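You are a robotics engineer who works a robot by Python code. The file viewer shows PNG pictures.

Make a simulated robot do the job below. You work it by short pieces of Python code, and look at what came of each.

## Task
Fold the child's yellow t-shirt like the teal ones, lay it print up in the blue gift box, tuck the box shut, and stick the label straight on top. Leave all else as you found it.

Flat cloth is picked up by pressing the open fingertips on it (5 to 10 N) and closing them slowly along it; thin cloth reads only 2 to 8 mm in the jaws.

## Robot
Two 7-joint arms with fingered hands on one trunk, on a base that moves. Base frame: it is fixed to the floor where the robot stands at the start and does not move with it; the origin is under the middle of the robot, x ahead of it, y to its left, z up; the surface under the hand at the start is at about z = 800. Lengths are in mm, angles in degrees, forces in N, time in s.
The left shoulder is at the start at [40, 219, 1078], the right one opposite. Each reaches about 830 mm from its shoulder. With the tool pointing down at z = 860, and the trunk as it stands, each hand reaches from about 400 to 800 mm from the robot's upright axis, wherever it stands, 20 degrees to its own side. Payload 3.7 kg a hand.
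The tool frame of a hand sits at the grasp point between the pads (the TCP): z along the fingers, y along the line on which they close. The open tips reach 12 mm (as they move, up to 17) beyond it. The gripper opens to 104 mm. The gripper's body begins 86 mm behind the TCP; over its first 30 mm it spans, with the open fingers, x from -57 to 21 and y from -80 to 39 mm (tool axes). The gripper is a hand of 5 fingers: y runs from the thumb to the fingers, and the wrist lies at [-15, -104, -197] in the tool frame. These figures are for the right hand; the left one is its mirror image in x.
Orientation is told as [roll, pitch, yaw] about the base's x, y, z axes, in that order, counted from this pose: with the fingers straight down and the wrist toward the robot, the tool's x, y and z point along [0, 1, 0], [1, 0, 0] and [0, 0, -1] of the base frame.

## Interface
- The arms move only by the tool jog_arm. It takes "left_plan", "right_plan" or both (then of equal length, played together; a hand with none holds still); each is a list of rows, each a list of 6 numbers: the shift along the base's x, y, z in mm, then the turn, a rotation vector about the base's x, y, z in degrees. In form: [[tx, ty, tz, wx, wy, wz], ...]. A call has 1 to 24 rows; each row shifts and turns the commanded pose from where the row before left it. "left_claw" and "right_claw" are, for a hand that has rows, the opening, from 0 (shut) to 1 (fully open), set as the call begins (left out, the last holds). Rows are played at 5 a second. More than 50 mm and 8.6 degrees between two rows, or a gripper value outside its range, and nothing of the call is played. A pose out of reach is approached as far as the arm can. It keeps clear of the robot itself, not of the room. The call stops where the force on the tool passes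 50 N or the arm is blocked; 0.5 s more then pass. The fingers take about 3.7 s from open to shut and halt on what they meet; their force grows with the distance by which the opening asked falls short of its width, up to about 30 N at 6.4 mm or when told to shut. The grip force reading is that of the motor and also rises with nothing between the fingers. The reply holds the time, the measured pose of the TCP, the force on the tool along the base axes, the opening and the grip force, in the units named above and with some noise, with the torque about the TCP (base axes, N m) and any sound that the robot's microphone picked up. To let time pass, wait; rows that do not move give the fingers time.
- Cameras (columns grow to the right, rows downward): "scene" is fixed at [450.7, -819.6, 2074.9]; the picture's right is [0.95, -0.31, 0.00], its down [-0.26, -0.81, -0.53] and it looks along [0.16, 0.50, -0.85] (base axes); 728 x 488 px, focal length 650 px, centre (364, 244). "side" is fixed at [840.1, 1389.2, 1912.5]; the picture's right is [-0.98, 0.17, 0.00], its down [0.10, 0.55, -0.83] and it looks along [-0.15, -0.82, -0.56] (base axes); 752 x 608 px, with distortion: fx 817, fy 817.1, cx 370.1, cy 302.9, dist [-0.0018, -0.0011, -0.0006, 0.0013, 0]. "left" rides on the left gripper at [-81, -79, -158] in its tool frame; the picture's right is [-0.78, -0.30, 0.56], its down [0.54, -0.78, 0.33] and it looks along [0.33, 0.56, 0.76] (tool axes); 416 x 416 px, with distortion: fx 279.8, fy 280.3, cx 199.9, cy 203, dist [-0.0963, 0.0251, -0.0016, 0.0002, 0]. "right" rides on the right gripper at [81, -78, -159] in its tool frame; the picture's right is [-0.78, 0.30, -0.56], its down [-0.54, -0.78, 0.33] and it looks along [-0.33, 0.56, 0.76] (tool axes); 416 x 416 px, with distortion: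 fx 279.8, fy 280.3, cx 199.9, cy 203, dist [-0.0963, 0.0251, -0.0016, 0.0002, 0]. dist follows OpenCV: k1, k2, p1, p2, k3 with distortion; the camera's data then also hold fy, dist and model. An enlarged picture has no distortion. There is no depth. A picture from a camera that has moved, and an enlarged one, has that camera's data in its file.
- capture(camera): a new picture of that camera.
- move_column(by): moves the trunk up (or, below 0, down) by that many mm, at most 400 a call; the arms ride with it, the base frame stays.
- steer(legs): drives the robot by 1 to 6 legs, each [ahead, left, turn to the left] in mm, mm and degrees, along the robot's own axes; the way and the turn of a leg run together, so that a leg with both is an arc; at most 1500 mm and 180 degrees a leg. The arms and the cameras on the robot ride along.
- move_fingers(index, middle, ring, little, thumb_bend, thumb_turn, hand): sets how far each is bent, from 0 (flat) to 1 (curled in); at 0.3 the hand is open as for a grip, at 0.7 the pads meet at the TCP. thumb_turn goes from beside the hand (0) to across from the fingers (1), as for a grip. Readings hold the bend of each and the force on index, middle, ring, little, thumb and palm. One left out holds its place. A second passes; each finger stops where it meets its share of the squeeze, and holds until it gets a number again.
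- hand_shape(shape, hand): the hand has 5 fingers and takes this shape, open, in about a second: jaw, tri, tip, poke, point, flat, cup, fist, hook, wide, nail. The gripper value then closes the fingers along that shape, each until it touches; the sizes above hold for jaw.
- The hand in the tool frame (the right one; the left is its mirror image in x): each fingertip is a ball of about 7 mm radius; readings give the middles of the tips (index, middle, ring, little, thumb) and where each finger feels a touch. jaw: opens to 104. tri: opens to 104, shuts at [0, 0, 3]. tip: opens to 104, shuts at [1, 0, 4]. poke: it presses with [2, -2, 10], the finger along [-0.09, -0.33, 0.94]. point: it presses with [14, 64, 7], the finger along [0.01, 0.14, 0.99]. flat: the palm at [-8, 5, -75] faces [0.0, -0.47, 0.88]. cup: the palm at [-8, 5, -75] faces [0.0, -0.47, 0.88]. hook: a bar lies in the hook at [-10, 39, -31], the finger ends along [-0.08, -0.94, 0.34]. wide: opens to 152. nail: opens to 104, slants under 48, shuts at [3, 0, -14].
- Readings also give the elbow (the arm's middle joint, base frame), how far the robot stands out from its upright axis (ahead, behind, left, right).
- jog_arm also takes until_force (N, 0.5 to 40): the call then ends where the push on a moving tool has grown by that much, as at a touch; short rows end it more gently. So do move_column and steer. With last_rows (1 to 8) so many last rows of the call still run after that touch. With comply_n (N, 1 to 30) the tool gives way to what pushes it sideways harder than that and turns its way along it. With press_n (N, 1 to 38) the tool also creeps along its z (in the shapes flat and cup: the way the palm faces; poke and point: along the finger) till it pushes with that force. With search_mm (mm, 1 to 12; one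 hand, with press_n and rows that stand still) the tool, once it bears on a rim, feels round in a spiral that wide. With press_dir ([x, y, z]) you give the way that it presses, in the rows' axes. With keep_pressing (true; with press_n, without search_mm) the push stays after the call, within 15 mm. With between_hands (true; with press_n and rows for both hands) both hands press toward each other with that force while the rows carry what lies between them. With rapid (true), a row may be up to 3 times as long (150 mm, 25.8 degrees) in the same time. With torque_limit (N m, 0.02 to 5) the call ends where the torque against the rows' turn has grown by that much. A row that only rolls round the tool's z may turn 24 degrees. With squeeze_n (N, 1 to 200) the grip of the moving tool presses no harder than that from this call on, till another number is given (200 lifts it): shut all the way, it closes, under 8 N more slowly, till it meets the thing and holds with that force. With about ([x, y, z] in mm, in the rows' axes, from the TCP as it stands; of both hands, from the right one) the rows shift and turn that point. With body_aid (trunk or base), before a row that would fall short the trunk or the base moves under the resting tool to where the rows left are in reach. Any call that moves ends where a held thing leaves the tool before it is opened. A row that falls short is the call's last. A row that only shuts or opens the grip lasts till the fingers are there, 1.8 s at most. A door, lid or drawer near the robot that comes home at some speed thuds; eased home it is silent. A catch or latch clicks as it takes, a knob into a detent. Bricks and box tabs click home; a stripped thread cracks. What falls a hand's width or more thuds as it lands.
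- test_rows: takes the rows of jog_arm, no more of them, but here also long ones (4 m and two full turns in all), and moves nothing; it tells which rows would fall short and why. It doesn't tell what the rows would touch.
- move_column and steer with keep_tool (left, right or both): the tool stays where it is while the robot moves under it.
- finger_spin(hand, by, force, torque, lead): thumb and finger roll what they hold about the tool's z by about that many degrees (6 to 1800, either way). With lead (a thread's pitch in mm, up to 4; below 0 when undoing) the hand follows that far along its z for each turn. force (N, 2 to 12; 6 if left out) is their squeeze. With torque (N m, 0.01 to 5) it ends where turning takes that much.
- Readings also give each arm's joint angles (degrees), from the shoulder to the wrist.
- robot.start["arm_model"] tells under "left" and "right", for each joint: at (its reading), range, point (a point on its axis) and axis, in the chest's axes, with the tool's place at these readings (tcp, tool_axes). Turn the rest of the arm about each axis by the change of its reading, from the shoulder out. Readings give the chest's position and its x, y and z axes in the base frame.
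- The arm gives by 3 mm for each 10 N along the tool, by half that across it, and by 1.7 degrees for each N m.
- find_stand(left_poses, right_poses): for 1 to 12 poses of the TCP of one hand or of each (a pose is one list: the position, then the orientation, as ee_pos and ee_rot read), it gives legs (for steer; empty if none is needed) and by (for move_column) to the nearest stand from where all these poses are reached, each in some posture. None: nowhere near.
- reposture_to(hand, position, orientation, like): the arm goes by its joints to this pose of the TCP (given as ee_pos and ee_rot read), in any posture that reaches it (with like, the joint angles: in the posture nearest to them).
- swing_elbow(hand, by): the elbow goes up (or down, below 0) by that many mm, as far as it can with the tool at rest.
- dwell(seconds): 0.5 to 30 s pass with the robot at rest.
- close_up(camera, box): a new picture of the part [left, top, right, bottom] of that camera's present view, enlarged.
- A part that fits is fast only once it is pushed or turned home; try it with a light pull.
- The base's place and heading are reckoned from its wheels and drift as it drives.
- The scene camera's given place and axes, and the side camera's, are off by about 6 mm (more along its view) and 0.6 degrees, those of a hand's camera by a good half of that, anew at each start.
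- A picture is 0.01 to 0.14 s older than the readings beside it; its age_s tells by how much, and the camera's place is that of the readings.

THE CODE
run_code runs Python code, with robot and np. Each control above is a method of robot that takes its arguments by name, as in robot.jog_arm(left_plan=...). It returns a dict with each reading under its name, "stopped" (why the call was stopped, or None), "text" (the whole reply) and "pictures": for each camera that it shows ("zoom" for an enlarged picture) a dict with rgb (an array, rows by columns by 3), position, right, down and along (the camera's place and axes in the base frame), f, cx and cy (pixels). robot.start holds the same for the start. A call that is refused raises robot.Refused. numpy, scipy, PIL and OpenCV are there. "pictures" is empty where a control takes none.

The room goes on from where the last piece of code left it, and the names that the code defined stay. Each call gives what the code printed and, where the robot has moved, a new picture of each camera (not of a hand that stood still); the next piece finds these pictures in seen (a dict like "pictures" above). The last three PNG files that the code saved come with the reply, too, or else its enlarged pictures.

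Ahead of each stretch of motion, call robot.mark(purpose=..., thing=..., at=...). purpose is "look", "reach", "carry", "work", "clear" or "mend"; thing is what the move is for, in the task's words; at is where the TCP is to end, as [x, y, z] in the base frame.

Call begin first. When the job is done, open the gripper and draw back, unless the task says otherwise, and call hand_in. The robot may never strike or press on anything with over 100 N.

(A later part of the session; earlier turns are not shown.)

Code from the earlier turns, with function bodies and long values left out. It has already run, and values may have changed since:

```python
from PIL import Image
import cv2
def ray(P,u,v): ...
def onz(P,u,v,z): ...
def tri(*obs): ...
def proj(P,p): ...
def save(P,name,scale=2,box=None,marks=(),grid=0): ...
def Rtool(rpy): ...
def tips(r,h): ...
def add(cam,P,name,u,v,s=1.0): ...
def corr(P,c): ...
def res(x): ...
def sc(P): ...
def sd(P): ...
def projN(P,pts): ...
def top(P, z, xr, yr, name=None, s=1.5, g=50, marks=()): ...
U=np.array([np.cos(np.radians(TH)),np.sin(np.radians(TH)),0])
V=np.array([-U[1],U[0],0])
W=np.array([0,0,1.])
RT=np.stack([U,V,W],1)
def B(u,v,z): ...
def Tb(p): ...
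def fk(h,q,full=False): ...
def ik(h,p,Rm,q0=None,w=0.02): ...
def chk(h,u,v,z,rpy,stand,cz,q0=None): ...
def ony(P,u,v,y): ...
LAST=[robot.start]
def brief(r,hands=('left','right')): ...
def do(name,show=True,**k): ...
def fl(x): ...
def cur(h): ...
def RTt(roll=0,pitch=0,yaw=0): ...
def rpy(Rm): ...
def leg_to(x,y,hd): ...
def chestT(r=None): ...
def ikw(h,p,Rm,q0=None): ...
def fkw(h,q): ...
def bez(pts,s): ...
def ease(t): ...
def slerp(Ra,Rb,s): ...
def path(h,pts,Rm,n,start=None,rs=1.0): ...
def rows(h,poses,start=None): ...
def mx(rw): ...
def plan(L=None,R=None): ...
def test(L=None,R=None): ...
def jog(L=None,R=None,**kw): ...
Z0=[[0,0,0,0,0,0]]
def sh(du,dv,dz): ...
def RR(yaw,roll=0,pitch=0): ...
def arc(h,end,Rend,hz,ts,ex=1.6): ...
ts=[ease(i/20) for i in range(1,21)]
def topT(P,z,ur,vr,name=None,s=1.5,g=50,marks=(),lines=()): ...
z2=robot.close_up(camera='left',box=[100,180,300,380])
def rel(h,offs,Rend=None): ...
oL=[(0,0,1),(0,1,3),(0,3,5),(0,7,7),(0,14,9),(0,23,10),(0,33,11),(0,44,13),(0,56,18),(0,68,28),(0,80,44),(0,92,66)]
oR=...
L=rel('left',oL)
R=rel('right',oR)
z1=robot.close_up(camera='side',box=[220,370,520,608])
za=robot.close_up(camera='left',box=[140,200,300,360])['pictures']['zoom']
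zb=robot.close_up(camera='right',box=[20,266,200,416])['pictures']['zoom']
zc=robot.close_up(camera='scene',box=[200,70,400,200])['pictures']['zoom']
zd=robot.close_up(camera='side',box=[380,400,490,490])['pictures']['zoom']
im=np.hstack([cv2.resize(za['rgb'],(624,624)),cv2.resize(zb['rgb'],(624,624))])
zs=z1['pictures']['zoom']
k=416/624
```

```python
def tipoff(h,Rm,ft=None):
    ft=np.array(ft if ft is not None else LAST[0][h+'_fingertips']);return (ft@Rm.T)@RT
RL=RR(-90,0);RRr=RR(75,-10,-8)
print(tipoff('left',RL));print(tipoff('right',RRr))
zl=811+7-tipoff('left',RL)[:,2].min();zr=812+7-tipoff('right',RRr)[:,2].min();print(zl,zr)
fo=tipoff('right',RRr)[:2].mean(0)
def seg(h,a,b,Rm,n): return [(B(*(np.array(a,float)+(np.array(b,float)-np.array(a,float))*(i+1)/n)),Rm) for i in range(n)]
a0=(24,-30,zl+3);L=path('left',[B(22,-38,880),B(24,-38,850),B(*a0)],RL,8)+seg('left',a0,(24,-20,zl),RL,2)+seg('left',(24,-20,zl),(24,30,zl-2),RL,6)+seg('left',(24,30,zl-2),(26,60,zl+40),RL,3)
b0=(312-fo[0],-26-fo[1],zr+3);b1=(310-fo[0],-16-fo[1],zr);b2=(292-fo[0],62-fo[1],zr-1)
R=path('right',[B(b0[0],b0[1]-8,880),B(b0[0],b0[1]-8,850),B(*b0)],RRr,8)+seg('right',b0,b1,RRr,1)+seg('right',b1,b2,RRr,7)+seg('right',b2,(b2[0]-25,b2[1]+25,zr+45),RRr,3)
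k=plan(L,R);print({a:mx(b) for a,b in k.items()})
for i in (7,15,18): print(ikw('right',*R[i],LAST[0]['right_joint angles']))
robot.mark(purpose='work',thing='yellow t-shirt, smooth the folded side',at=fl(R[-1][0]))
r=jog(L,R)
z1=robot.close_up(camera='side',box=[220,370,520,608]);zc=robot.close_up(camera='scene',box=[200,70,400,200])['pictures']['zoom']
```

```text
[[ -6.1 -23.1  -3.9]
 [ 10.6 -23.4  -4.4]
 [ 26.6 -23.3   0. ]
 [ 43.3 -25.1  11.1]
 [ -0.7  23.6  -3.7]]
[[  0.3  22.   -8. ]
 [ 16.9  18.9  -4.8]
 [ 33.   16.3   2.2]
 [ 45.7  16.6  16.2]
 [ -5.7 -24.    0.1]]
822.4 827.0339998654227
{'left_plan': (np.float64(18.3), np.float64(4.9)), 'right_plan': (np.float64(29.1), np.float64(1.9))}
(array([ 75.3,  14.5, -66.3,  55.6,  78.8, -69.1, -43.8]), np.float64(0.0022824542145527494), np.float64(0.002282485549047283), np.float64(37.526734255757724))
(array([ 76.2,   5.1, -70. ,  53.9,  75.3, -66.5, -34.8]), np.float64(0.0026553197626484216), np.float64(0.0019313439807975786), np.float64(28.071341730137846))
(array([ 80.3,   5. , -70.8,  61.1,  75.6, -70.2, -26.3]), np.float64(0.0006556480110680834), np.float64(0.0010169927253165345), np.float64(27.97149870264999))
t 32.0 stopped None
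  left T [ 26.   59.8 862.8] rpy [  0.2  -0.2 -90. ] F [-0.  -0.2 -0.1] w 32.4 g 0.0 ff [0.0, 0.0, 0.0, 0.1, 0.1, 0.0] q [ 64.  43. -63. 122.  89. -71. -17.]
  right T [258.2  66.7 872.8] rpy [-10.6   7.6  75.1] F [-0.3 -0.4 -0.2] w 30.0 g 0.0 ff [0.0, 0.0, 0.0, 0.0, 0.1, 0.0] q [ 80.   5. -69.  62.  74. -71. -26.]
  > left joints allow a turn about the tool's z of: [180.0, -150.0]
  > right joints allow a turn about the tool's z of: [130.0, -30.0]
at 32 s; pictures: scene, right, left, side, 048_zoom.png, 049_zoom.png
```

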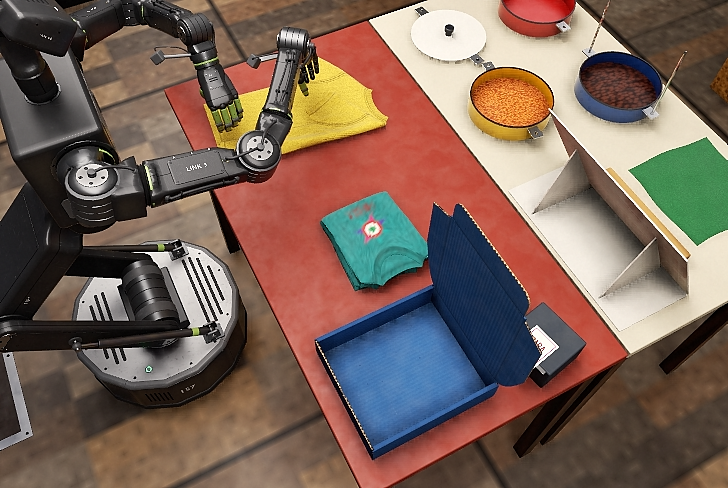

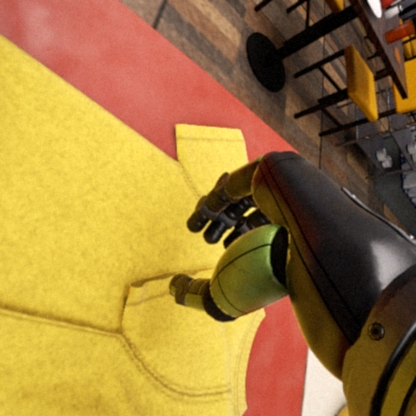

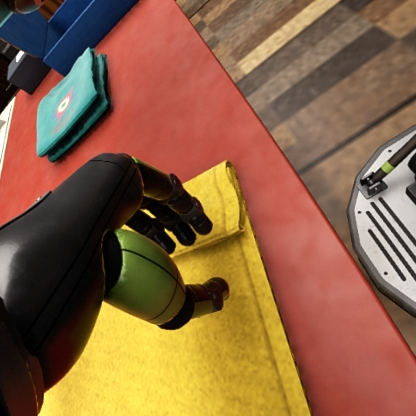

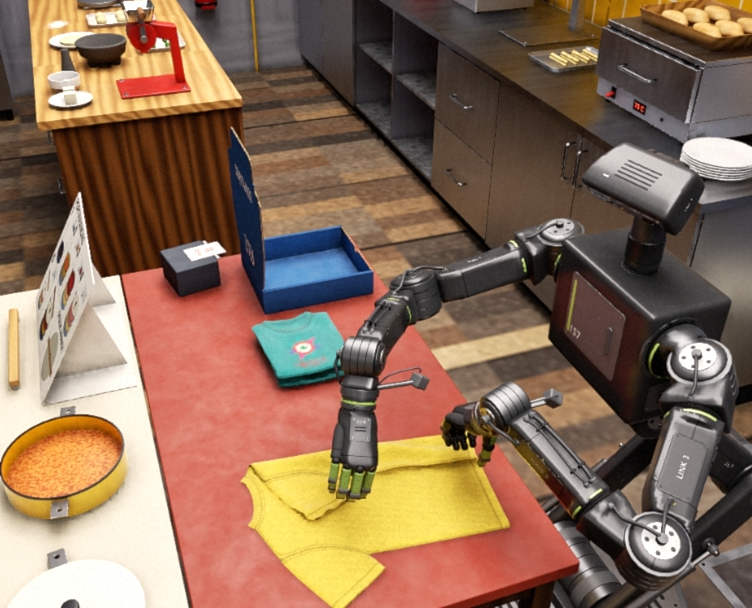

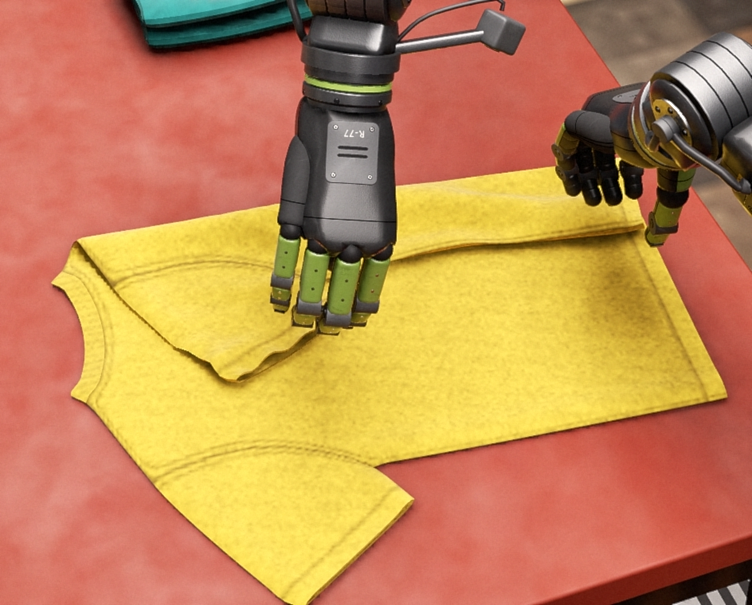

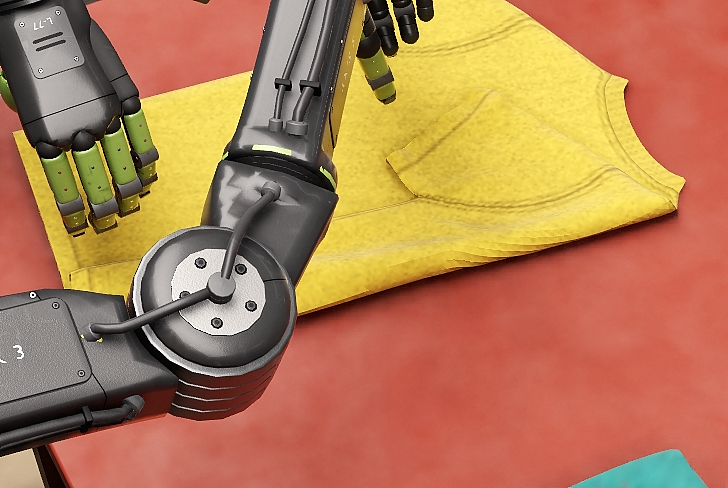

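```python
zs=z1['pictures']['zoom']
topT(sd(zs),805,(-60,490),(-280,300),'a.png')
topT(sc(seen['scene']),805,(-60,490),(-280,300),'b.png')
for n,p in {'hemL':(727,398),'pitL':(378,466),'slL_low':(415,501),'shL':(150,482),'colL':(71,396),'colR':(52,284),'foldtop':(77,240),'slR':(233,378),'hemRin':(643,229)}.items(): print(n,Tb(onz(sd(zs),*p,805 if n not in('slR','hemRin','foldtop') else 810)))
print(Tb(onz(seen['left'],228,161,808)),Tb(onz(seen['left'],243,230,811)))
print(Tb(onz(seen['right'],176,124,805)),Tb(onz(seen['right'],241,129,805)),Tb(onz(seen['right'],177,160,805)))
```

```text
hemL [ 22.3 197.7 805. ]
pitL [268.2 170.1 805. ]
slL_low [255.1 204.9 805. ]
shL [414.3 131.1 805. ]
colL [447.1  42.2 805. ]
colR [436.8 -65.4 805. ]
foldtop [410.2 -98.  810. ]
slR [338.5  69.1 810. ]
hemRin [  7.4  35.5 810. ]
[ -6.5 -41.5 808. ] [  8.3  33.3 811. ]
[251.1 196.2 805. ] [340.5 244.9 805. ] [263.  160.4 805. ]
at 32 s; pictures: a.png, b.png
```

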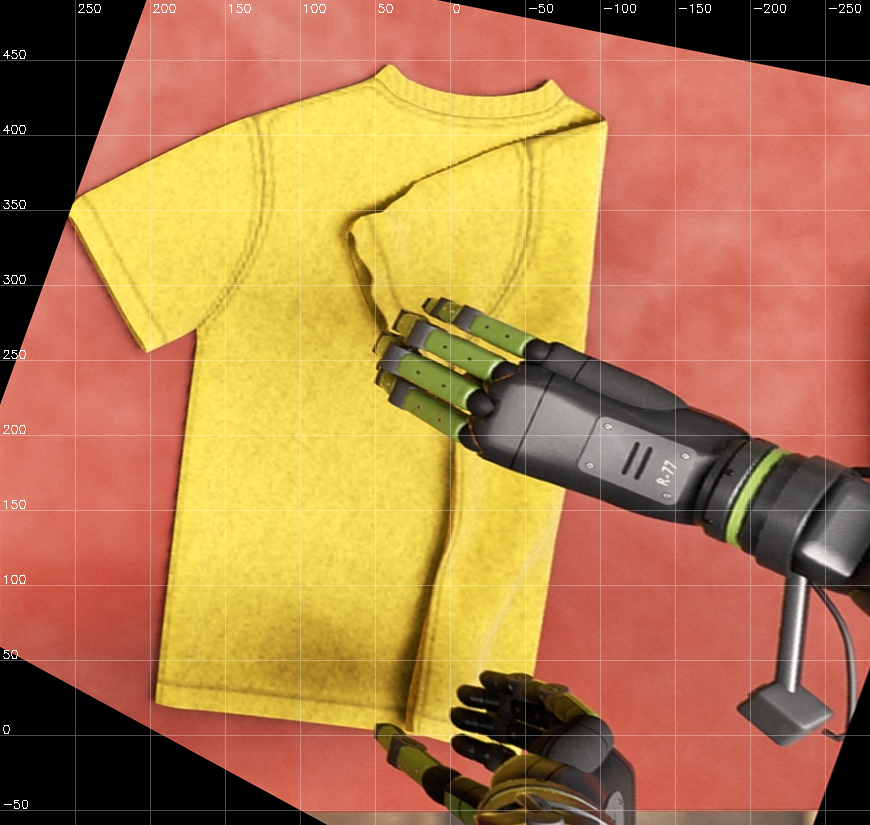

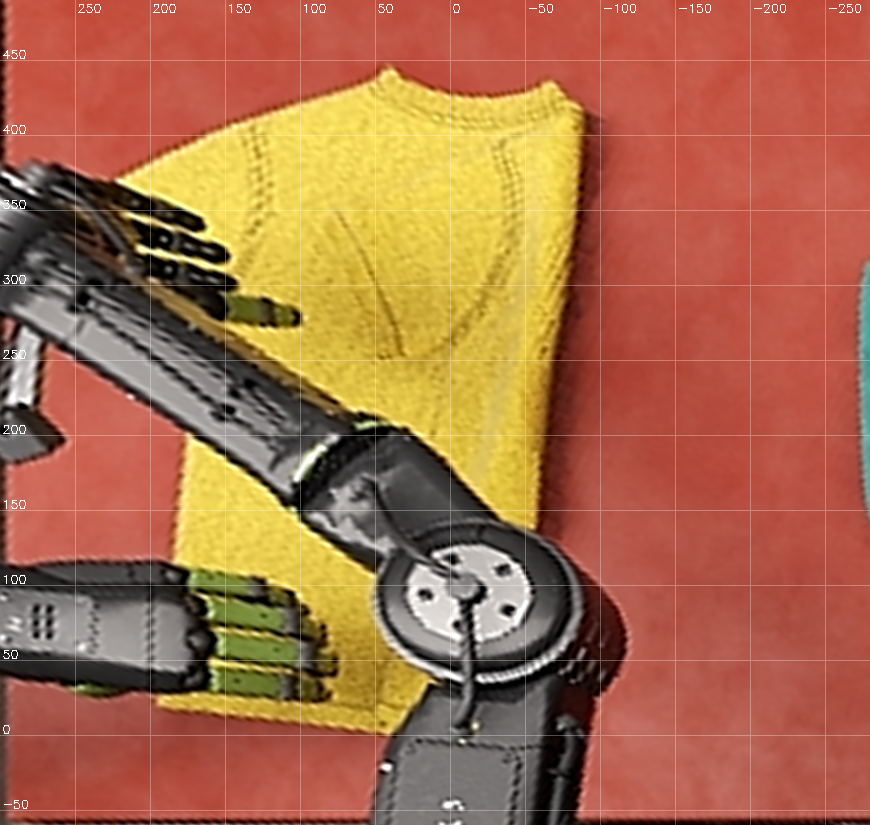

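```python
def segd(a,b,c,d):
    s=np.linspace(0,1,15)[:,None];P=a+(b-a)*s;Q=c+(d-c)*s;return np.linalg.norm(P[:,None]-Q[None],axis=2).min()
def caps(h,p,Rm,q):
    m=1 if h=='right' else -1;T=lambda x,y,z:p+Rm@np.array([m*x,y,z]);_,_,pts=fkw(h,q)
    return {'fing':(T(-15,25,-10),T(-15,30,-70),32),'thumb':(T(0,-25,0),T(0,-55,-95),18),'palm':(T(-15,5,-90),T(-15,-70,-160),42),'wrist':(T(-15,-104,-197),pts[5],48),'cam':(T(81,-78,-159),T(81,-78,-159),25),'fore':(pts[5],pts[3],48),'upper':(pts[3],pts[1],55)}
def sim(L,R,step=2,verbose=True):
    q={h:np.array(LAST[0][h+'_joint angles'],float) for h in('left','right')};n=len(L or R);out=[]
    for i in sorted(set(list(range(step-1,n,step))+[n-1])):
        C={};s=''
        for h,A in(('left',L),('right',R)):
            p,Rm=A[i] if A else cur(h);q[h],e,er,mg=ikw(h,p,Rm,q[h]);C[h]=caps(h,p,Rm,q[h]);s+=f' {h[0]} {np.round(Tb(p))} e{e:.0f} m{mg:.0f}'
        d=min((segd(a[0],a[1],b[0],b[1])-a[2]-b[2],ka,kb) for ka,a in C['left'].items() for kb,b in C['right'].items())
        if verbose: print(i,s,'gap',round(d[0]),d[1:])
        out.append(C)
    return out
So=np.array([4,32.2]);su=np.array([0.994,-0.108]);sv=np.array([0.108,0.994])
def S(u,v): return So+u*su+v*sv
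eL=np.array([0.9,0.436]);nL=np.array([0.436,-0.9])
gL=np.array([347,254])-27*eL+21*nL; gR=S(18,145.5);print(gL,gR)
L=path('left',[B(30,250,900),B(120,330,930),B(gL[0],gL[1]+30,920),B(gL[0],gL[1],830)],RTt(yaw=-64),18)
R=path('right',[B(230,10,900),B(60,-20,920),B(gR[0],gR[1]-10,900),B(gR[0],gR[1],830)],RTt(yaw=83),18)
o=sim(L,R);t=test(L,R)
```

```text
[331.9 223.3] [ 37.6 174.9]
1  l [ 27.  89. 869.] e0 m21 r [246.  51. 880.] e0 m32 gap 62 ('palm', 'cam')
3  l [ 34. 136. 879.] e0 m21 r [218.  35. 890.] e0 m38 gap 93 ('palm', 'cam')
5  l [ 54. 192. 892.] e0 m26 r [176.  29. 898.] e0 m43 gap 91 ('fing', 'fing')
7  l [ 99. 243. 904.] e0 m38 r [129.  39. 902.] e0 m44 gap 82 ('fing', 'fing')
9  l [165. 268. 910.] e0 m35 r [ 88.  68. 899.] e0 m39 gap 103 ('fing', 'fing')
11  l [234. 268. 903.] e0 m35 r [ 60. 106. 888.] e0 m38 gap 146 ('palm', 'fing')
13  l [290. 253. 885.] e0 m37 r [ 45. 142. 871.] e0 m33 gap 145 ('cam', 'palm')
15  l [324. 235. 856.] e0 m35 r [ 39. 167. 849.] e0 m29 gap 115 ('fore', 'palm')
17  l [332. 223. 830.] e0 m31 r [ 38. 175. 830.] e0 m28 gap 100 ('fore', 'palm')
{'left_plan': (np.float64(35.9), np.float64(1.9)), 'right_plan': (np.float64(25.2), np.float64(1.1))}
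every row is in reach
left fingertips at the last pose, as now bent (base frame): [[745.0, 544.0, 825.0], [759.0, 554.0, 825.0], [772.0, 563.0, 829.0], [787.0, 571.0, 841.0], [723.0, 586.0, 827.0]]
right fingertips at the last pose, as now bent (base frame): [[448.0, 492.0, 826.0], [465.0, 492.0, 825.0], [482.0, 493.0, 829.0], [496.0, 496.0, 841.0], [456.0, 445.0, 826.0]]
at 32 s; pictures: scene, side
```

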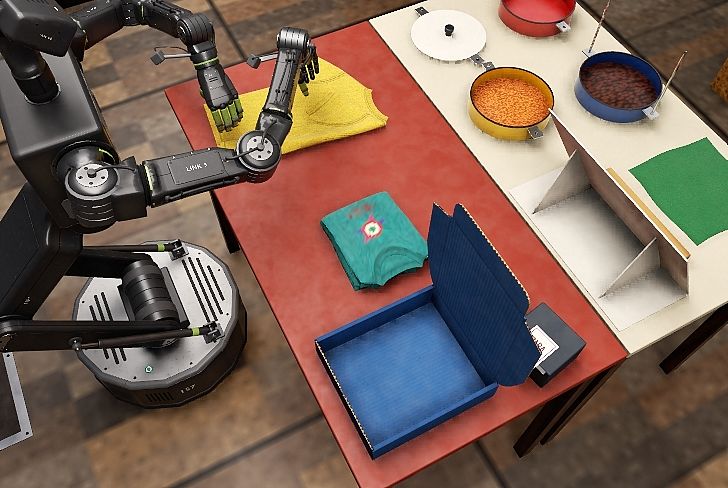

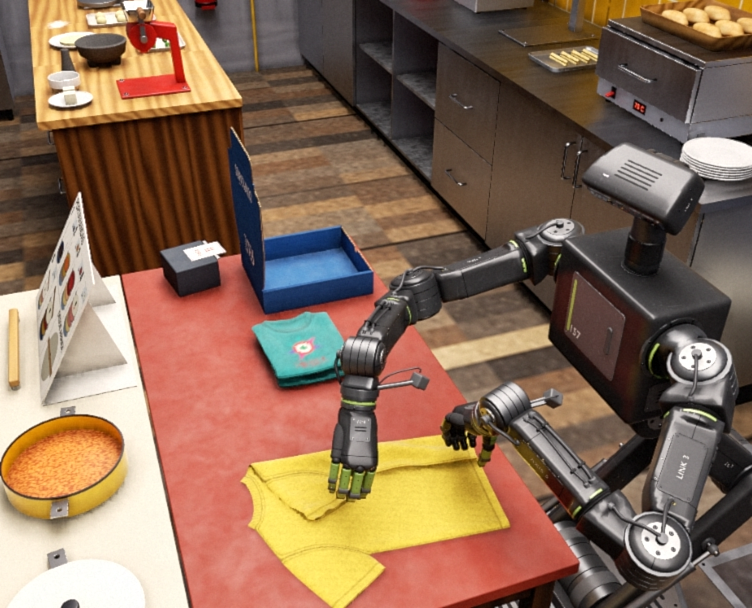

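```python
robot.mark(purpose='reach',thing='yellow t-shirt, left sleeve and hem corner',at=fl(B(gL[0],gL[1],820)))
r=jog(L,R,left_claw=0.36,right_claw=0.36)
save(seen['right'] if False else r['pictures']['right'],'a.png',2);save(r['pictures']['left'],'b.png',2)
```

```text
t 36.5 stopped None
  left T [332.2 223.3 828.8] rpy [ -0.3   0.3 -64.4] F [-0.2  0.2 -0.1] w 38.4 g 0.2 ff [0.0, 0.0, 0.1, 0.0, 0.0, 0.1] q [ 76.  23. -57.  34.  92. -76. -62.]
  right T [ 38.  174.8 829.1] rpy [ 0.   0.  82.8] F [ 0.1 -0.  -0.3] w 36.9 g 0.0 ff [0.0, 0.1, 0.0, 0.1, 0.0, 0.0] q [ 67.   4. -75.  98.  65. -68.   6.]
  > left joints allow a turn about the tool's z of: [0.0, -150.0]
  > right joints allow a turn about the tool's z of: [110.0, -90.0]
Traceback (most recent call last):
  File "code27", line 3, in <module>
    save(seen['right'] if False else r['pictures']['right'],'a.png',2);save(r['pictures']['left'],'b.png',2)
                                     ~~~~~~~~~~~~~^^^^^^^^^
KeyError: 'right'
at 37 s; pictures: scene, right, left, side
```

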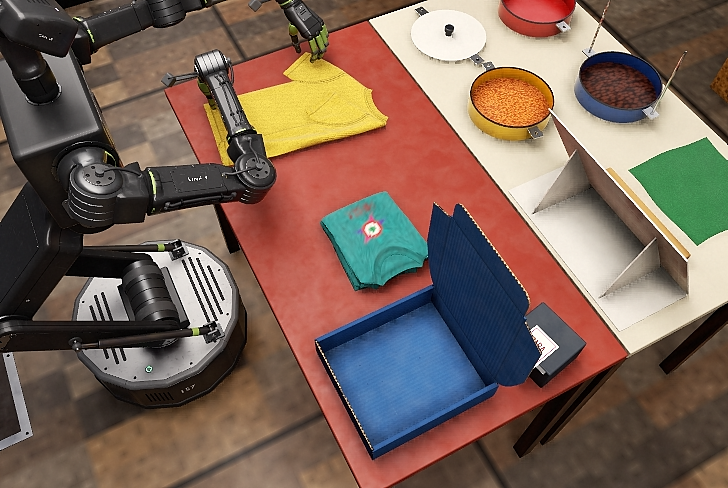

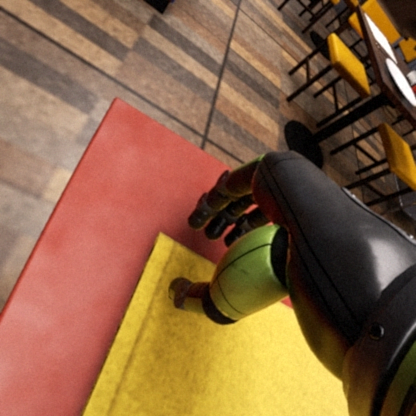

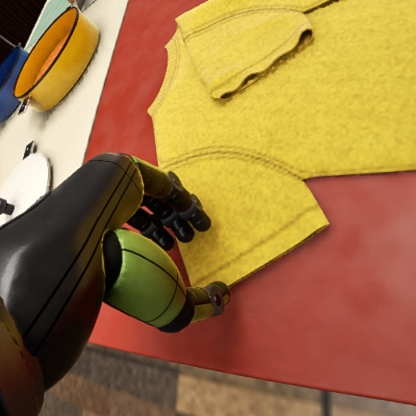

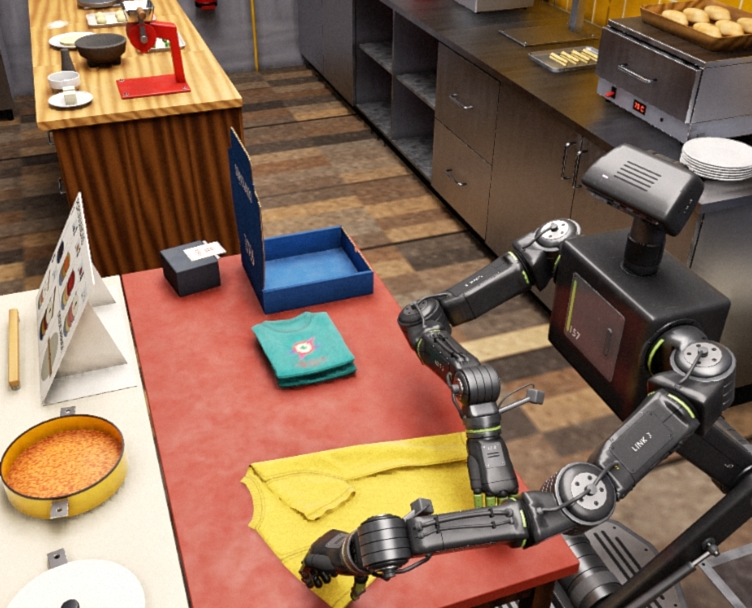

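```python
print('R cam hem corner',Tb(onz(seen['right'],161,233,805)),Tb(onz(seen['right'],216,263,805)))
print('R tips',[Tb(p) for p in tips(LAST[0],'right')])
print('L cam sleeve',Tb(onz(seen['left'],329,225,805)),Tb(onz(seen['left'],230,287,805)),Tb(onz(seen['left'],190,285,805)),Tb(onz(seen['left'],303,179,805)))
print('L tips',[Tb(p) for p in tips(LAST[0],'left')])
print('collar',Tb(onz(seen['left'],148,111,805)),Tb(onz(seen['left'],165,45,805)),Tb(onz(seen['left'],176,18,808)))
```

```text
R cam hem corner [ 17.4 187.7 805. ] [ 70.9 183.4 805. ]
R tips [array([ 34.8, 201.6, 825.1]), array([ 51.6, 198.1, 824.8]), array([ 68.1, 196.4, 829. ]), array([ 83.5, 197.5, 841.5]), array([ 34.4, 148.3, 825.7])]
L cam sleeve [253.  203.6 805. ] [322.7 242.1 805. ] [357.9 241.1 805. ] [267.3 168.3 805. ]
L tips [array([337.7, 197.4, 824.8]), array([353. , 204.2, 825.7]), array([367.7, 210.8, 829. ]), array([382.7, 216.7, 840.5]), array([320.6, 247.5, 825.9])]
collar [439.5  41.7 805. ] [429.5 -65.1 805. ] [ 413.8 -105.5  808. ]
at 37 s; pictures: none, as the robot has not moved
```

```python
za=robot.close_up(camera='left',box=[130,190,270,330])['pictures']['zoom']
zb=robot.close_up(camera='right',box=[130,190,270,330])['pictures']['zoom']
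def balls(P,h,s=2,r=None):
    im=cv2.resize(np.ascontiguousarray(P['rgb']),None,fx=s,fy=s,interpolation=cv2.INTER_CUBIC)
    for p in tips(r or LAST[0],h):
        u,v=proj(P,p);d=(p-P['position'])@P['along'];cv2.circle(im,(int((u+.5)*s),int((v+.5)*s)),int(7*P['f']/d*s),(255,0,255),1)
    return im
Image.fromarray(np.hstack([balls(za,'left'),balls(zb,'right')])).save('a.png')
```

```text
at 37 s; pictures: a.png
```

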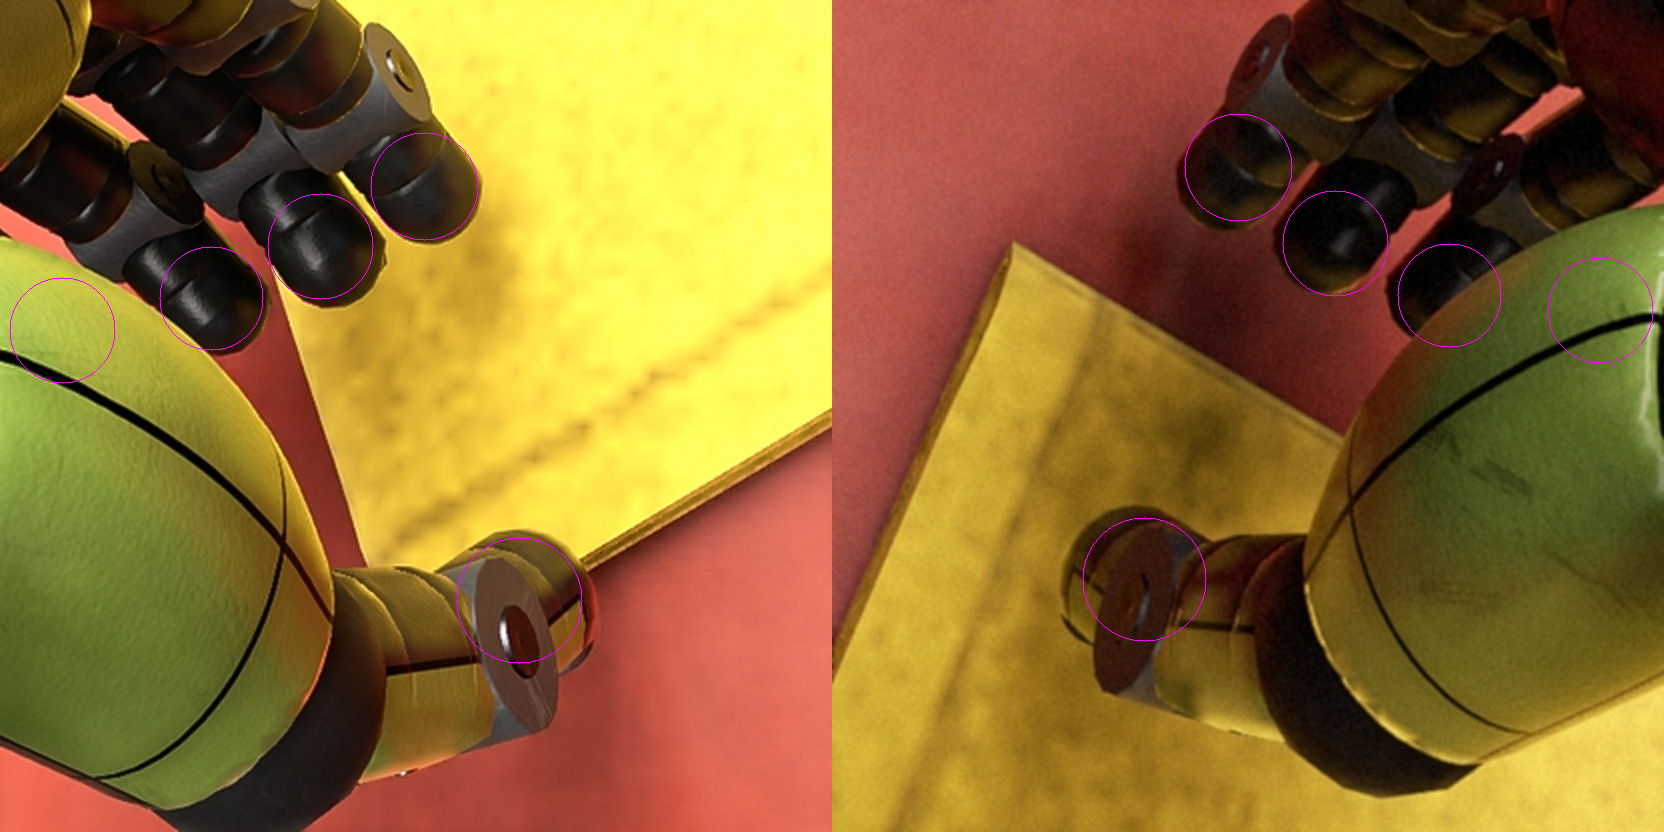

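```python
robot.mark(purpose='work',thing='yellow t-shirt, pinch left sleeve and hem corner',at=fl(B(gL[0],gL[1],815)))
r=do('jog_arm',left_plan=[sh(0,-1,-6),sh(0,0,-3)]+Z0*3,right_plan=[sh(-4,-7,-5),sh(-1,-1,-4)]+Z0*3,press_n=6)
P1={h:Tb(cur(h)[0]) for h in('left','right')}
st_=[5,3.5,3,3,2.5,2]
Lr=[sh(s*nL[0],s*nL[1],0) for s in st_]+Z0*4; Rr=[sh(-s*sv[0],-s*sv[1],0) for s in st_]+Z0*4
r=do('jog_arm',left_plan=Lr,right_plan=Rr,left_claw=0,right_claw=0,press_n=6)
z1=robot.close_up(camera='left',box=[120,170,280,330]);z2=robot.close_up(camera='right',box=[110,170,270,330])
```

```text
t 38.0 stopped None
  left T [332.5 221.4 816.5] rpy [ -0.2  -0.3 -64.4] F [0.1 0.3 6.7] w 36.9 g 0.0 ff [0.1, 0.0, 0.0, 0.0, 0.1, 0.1] q [ 75.  22. -57.  32.  92. -74. -64.]
  right T [ 32.5 166.9 811.9] rpy [ 0.   0.1 82.8] F [-0.5 -0.5  7. ] w 38.1 g 0.1 ff [0.0, 0.0, 0.0, 0.0, 0.0, 0.0] q [ 65.   5. -76.  99.  63. -67.   6.]
  > left joints allow a turn about the tool's z of: [0.0, -150.0]
  > right joints allow a turn about the tool's z of: [120.0, -100.0]
t 40.5 stopped None
  left T [340.6 204.9 815.9] rpy [ -0.2   0.2 -64.4] F [0.1 1.  6. ] w 0.0 g 29.5 ff [0.0, 0.1, 0.1, 0.0, 0.0, 0.0] q [ 77.  18. -57.  26.  92. -74. -65.]
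  right T [ 30.6 148.3 812.6] rpy [ 0.  -0.2 82.8] F [0.1 0.1 5.9] w 0.0 g 30.2 ff [0.0, 0.1, 0.0, 0.1, 0.0, 0.0] q [ 64.   9. -76. 103.  63. -67.   6.]
  > left joints allow a turn about the tool's z of: [0.0, -140.0]
  > right joints allow a turn about the tool's z of: [120.0, -110.0]
at 41 s; pictures: scene, right, left, side, 059_zoom.png, 060_zoom.png
```

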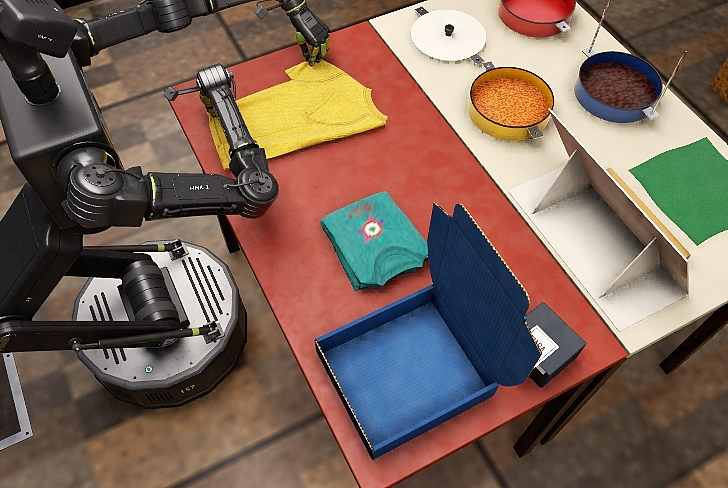

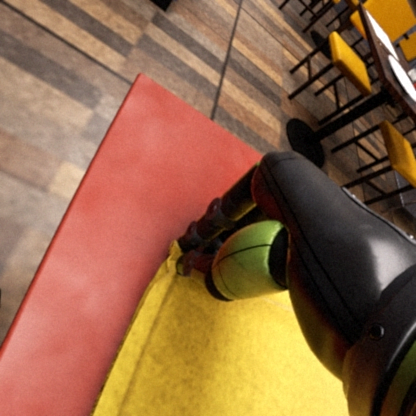

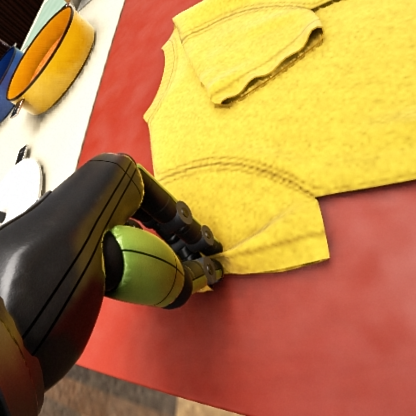

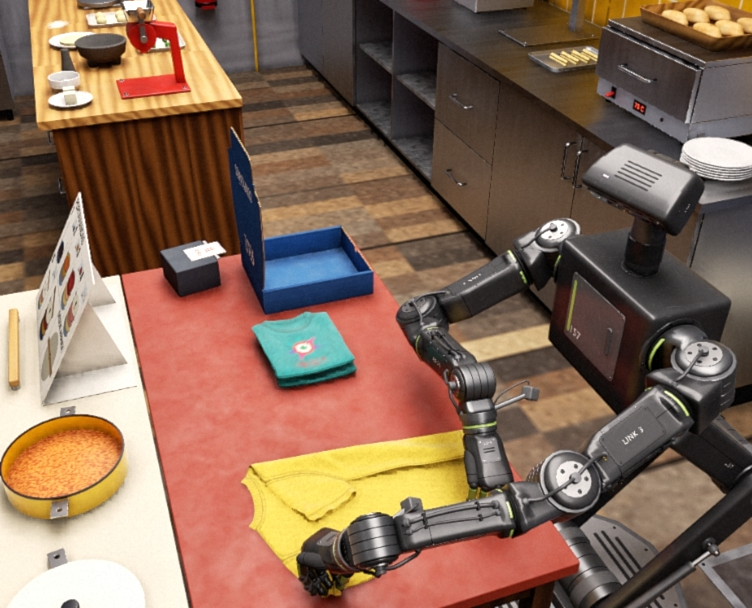

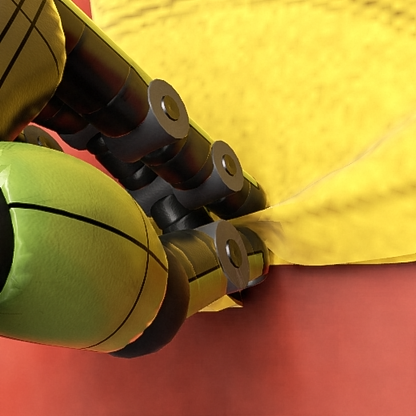

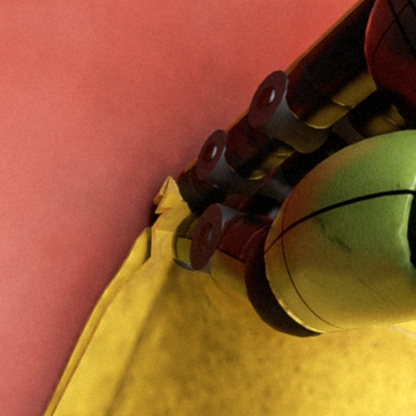

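```python
AL=arc('left',(312,-21,830),RR(-76,4,-15),104,ts)
AR=arc('right',(23,84,823),RR(84,18),31,ts)
o=sim(AL,AR,step=5)
t=robot.test_rows(**plan(AL,AR));print(t['text'])
if 'every row' in t['text']:
    robot.mark(purpose='work',thing='yellow t-shirt, fold the left side in',at=fl(AL[-1][0]))
    r=jog(AL,AR)
    z1=robot.close_up(camera='side',box=[220,370,520,608]);zc=robot.close_up(camera='scene',box=[190,50,400,190])
```

```text
4  l [337. 178. 871.] e0 m36 r [ 30. 141. 830.] e0 m35 gap 120 ('upper', 'palm')
9  l [326.  92. 927.] e0 m40 r [ 27. 116. 849.] e0 m32 gap 128 ('fore', 'fing')
14  l [315.   5. 882.] e0 m34 r [ 24.  92. 838.] e0 m28 gap 100 ('cam', 'palm')
19  l [312. -21. 830.] e0 m31 r [ 23.  84. 823.] e0 m27 gap 79 ('cam', 'palm')
every row is in reach
left fingertips at the last pose, as now bent (base frame): [[753.0, 317.0, 821.0], [767.0, 326.0, 827.0], [781.0, 333.0, 834.0], [793.0, 336.0, 850.0], [753.0, 333.0, 823.0]]
right fingertips at the last pose, as now bent (base frame): [[448.0, 382.0, 817.0], [467.0, 378.0, 816.0], [483.0, 378.0, 819.0], [498.0, 377.0, 831.0], [454.0, 369.0, 814.0]]
t 46.0 stopped None
  left T [311.5 -20.8 827.1] rpy [ 15.3   0.3 -76.3] F [-0.1 -0.7  1.1] w 0.0 g 29.8 ff [0.0, 0.0, 0.0, 0.1, 0.0, 0.0] q [ 74.   9. -67.  56.  76. -59. -42.]
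  right T [ 22.2  82.9 820. ] rpy [  2.1 -17.8  84. ] F [ 1.  -0.2  1.2] w 0.0 g 30.4 ff [0.1, 0.0, 0.0, 0.0, 0.1, 0.0] q [ 52.  29. -68. 117.  70. -51.  -8.]
  > left joints allow a turn about the tool's z of: [30.0, -100.0]
  > right joints allow a turn about the tool's z of: [90.0, -180.0]
at 46 s; pictures: scene, right, left, side, 064_zoom.png, 065_zoom.png
```

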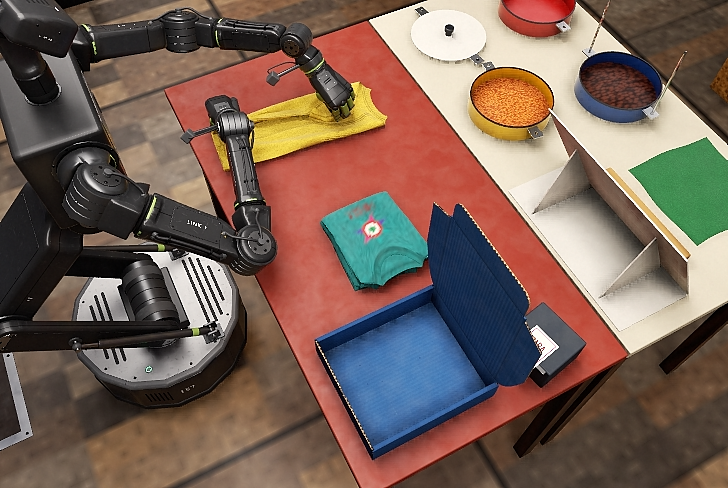

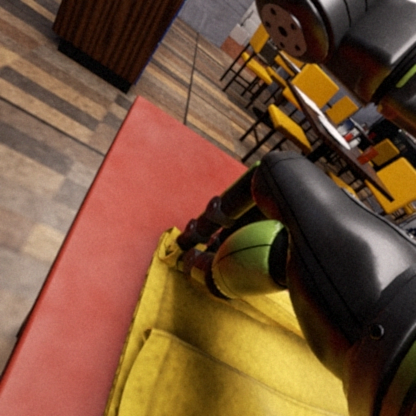

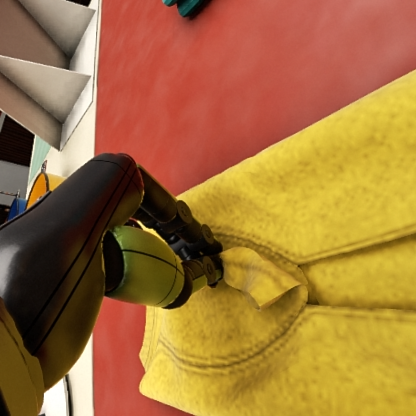

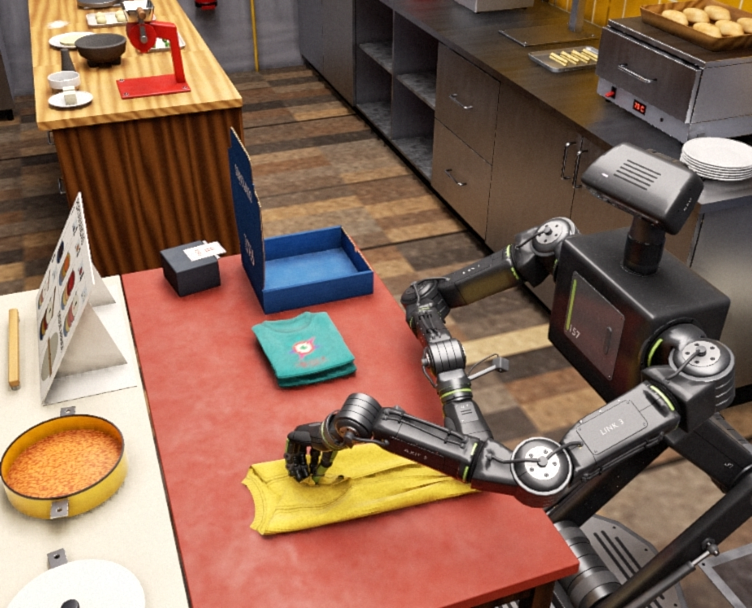

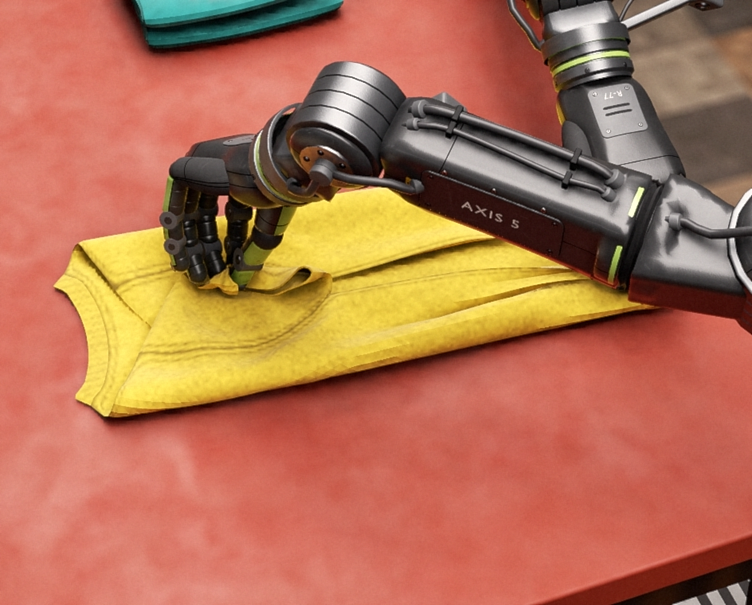

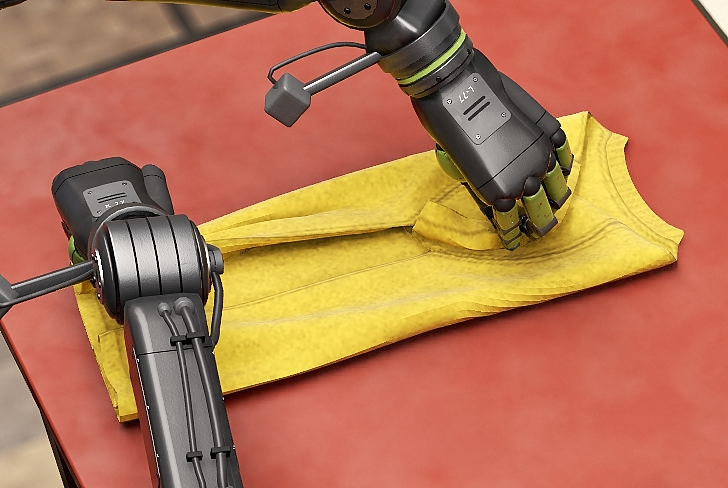

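```python
zs=z1['pictures']['zoom'];zcs=zc['pictures']['zoom']
for p in [(262,309),(222,283),(306,284),(305,305)]: print(p,Tb(onz(seen['left'],*p,822)))
print('hem',Tb(onz(seen['right'],163,231,808)),Tb(onz(seen['right'],152,329,810)))
for n,p in {'foldtopL':(110,416),'mid':(400,362),'low':(655,310),'colL':(76,399),'colR':(55,286)}.items(): print(n,Tb(onz(sd(zs),*p,807)))
for n,p in {'foldtopR':(677,260),'midR':(400,342),'hemR':(120,421)}.items(): print(n,Tb(onz(sc(zcs),*p,807)))
```

```text
(262, 309) [276.2  20.6 822. ]
(222, 283) [303.   -0.1 822. ]
(306, 284) [246.   13.2 822. ]
(305, 305) [249.6  23.  822. ]
hem [ -0.7  98.3 808. ] [  1.7  26.8 810. ]
foldtopL [426.3  70.  807. ]
mid [223.7  92.5 807. ]
low [ 33.8 109.4 807. ]
colL [444.7  47.7 807. ]
colR [435.4 -60.8 807. ]
foldtopR [416.5 -90.  807. ]
midR [197.5 -69.  807. ]
hemR [-11.  -45.5 807. ]
at 46 s; pictures: none, as the robot has not moved
```

```python
robot.mark(purpose='work',thing='yellow t-shirt, set and smooth the left fold',at=fl(B(262,-75,850)))
L=rel('left',[(0.5,4,4),(1,11,7),(2,17,6)]);R=rel('right',[(0.5,4,4),(1,10,7),(2,15,6)])
r=jog(L,R)
FT44={'left':np.array([[-5.7,28.2,3.9],[11.6,29.4,3.2],[27.2,28.9,0],[42,30.6,-12.4],[0.2,-29.1,3.1]]),'right':np.array([[6.3,27.9,4.4],[-10.6,29.9,3.0],[-26.7,28.3,-0.2],[-42.5,31.1,-12.5],[0.5,-29,2.9]])}
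RL=RR(-76,-8,-13);RRr=RR(84,-8)
oL=tipoff('left',RL,FT44['left']);oR=tipoff('right',RRr,FT44['right']);print(oL,oR)
zl=816+7-oL[4,2];zr=811+7-oR[:2,2].min();print(zl,zr)
pl=Tb(cur('left')[0]);pr=Tb(cur('right')[0])
a1=(pl[0]-12,pl[1]+8,zl+1);a2=(a1[0]-24,a1[1]-88,zl)
b1=(pr[0]+2,pr[1]-4,zr+2);b2=(b1[0]-9,b1[1]-84,zr)
L=path('left',[B(pl[0]-4,pl[1]+2,zl+12),B(a1[0],a1[1]+4,zl+10),B(*a1)],RL,8)+seg('left',a1,a2,RL,9)+seg('left',a2,(a2[0]-4,a2[1]-14,zl+45),RL,3)
R=path('right',[B(pr[0],pr[1],zr+8),B(*b1)],RRr,8)+seg('right',b1,b2,RRr,9)+seg('right',b2,(b2[0]-2,b2[1]-14,zr+45),RRr,3)
o=sim(L,R,step=4)
```

```text
t 46.9 stopped None
  left T [313.4  -3.5 833. ] rpy [ 15.2   0.2 -76.2] F [-0.  -0.8  0.6] w 0.0 g 29.6 ff [0.0, 0.0, 0.2, 0.0, 0.1, 0.0] q [ 74.  11. -66.  57.  76. -60. -43.]
  right T [ 24.3  99.2 825.6] rpy [  2.1 -17.7  84. ] F [ 0.6 -0.7  0. ] w 0.0 g 29.5 ff [0.0, 0.0, 0.0, 0.0, 0.0, 0.0] q [ 54.  26. -68. 115.  69. -52.  -6.]
  > left joints allow a turn about the tool's z of: [30.0, -100.0]
  > right joints allow a turn about the tool's z of: [90.0, -180.0]
[[  2.1 -29.    0.5]
 [ 18.6 -25.3   4.6]
 [ 32.5 -20.2  10.4]
 [ 44.1 -16.2  25.4]
 [ -6.   27.4  -8.5]] [[ -3.3  27.5  -8.3]
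 [ 13.7  27.9  -7. ]
 [ 29.5  25.1  -3.3]
 [ 45.5  28.    8.7]
 [ -3.5 -28.9   1.1]]
831.4525202387243 826.3104874924189
3  l [307.   2. 840.] e0 m37 r [ 25.  99. 830.] e0 m32 gap 71 ('fore', 'palm')
7  l [301.   4. 832.] e0 m39 r [ 26.  95. 828.] e0 m36 gap 60 ('fore', 'palm')
11  l [291. -35. 832.] e0 m36 r [ 22.  58. 827.] e0 m31 gap 59 ('cam', 'palm')
15  l [280. -74. 832.] e0 m32 r [ 18.  21. 827.] e0 m26 gap 52 ('cam', 'palm')
19  l [273. -98. 876.] e0 m30 r [ 15.  -3. 871.] e0 m22 gap 49 ('cam', 'palm')
at 47 s; pictures: scene, right, left, side
```

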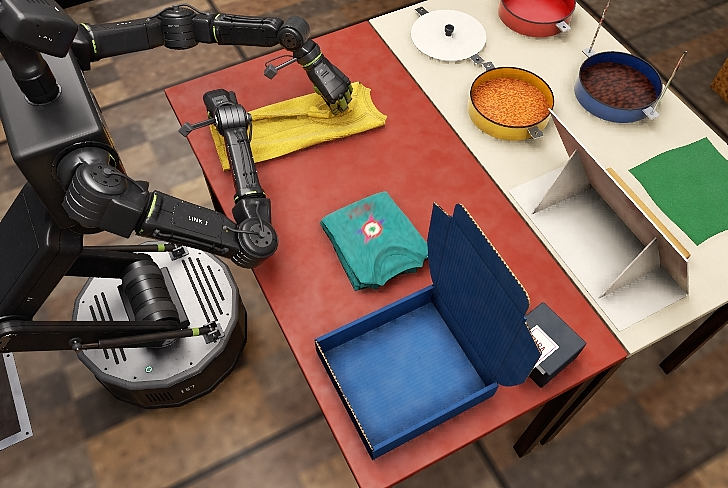

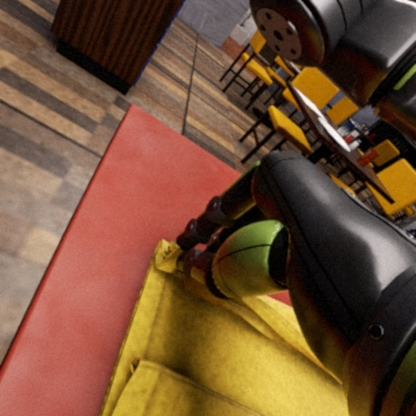

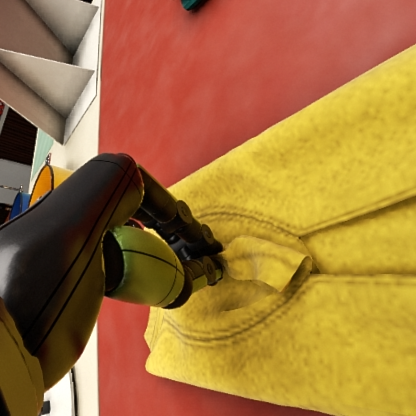

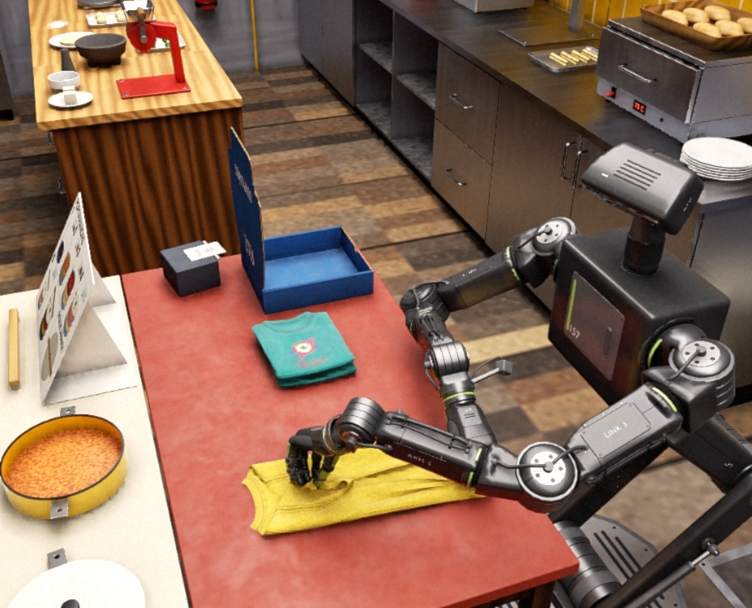

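```python
r=jog(L,R,left_claw=0.42,right_claw=0.42)
z1=robot.close_up(camera='side',box=[220,370,520,608]);zc=robot.close_up(camera='scene',box=[190,50,400,190])
```

```text
t 51.8 stopped None
  left T [273.8 -97.8 876.5] rpy [ 11.  -10.5 -76.3] F [-0.3  0.1  0.2] w 43.8 g 0.0 ff [0.1, 0.0, 0.0, 0.0, 0.0, 0.1] q [ 73.   6. -64.  64.  76. -56. -31.]
  right T [ 15.5  -4.2 871. ] rpy [-0.8  7.8 83.6] F [-0.3  0.1 -0.2] w 42.6 g 0.0 ff [0.1, 0.0, 0.1, 0.2, 0.0, 0.0] q [ 71.  30. -68. 122.  79. -79.   4.]
  > left joints allow a turn about the tool's z of: [40.0, -90.0]
  > right joints allow a turn about the tool's z of: [150.0, -100.0]
at 52 s; pictures: scene, right, left, side, 070_zoom.png, 071_zoom.png
```

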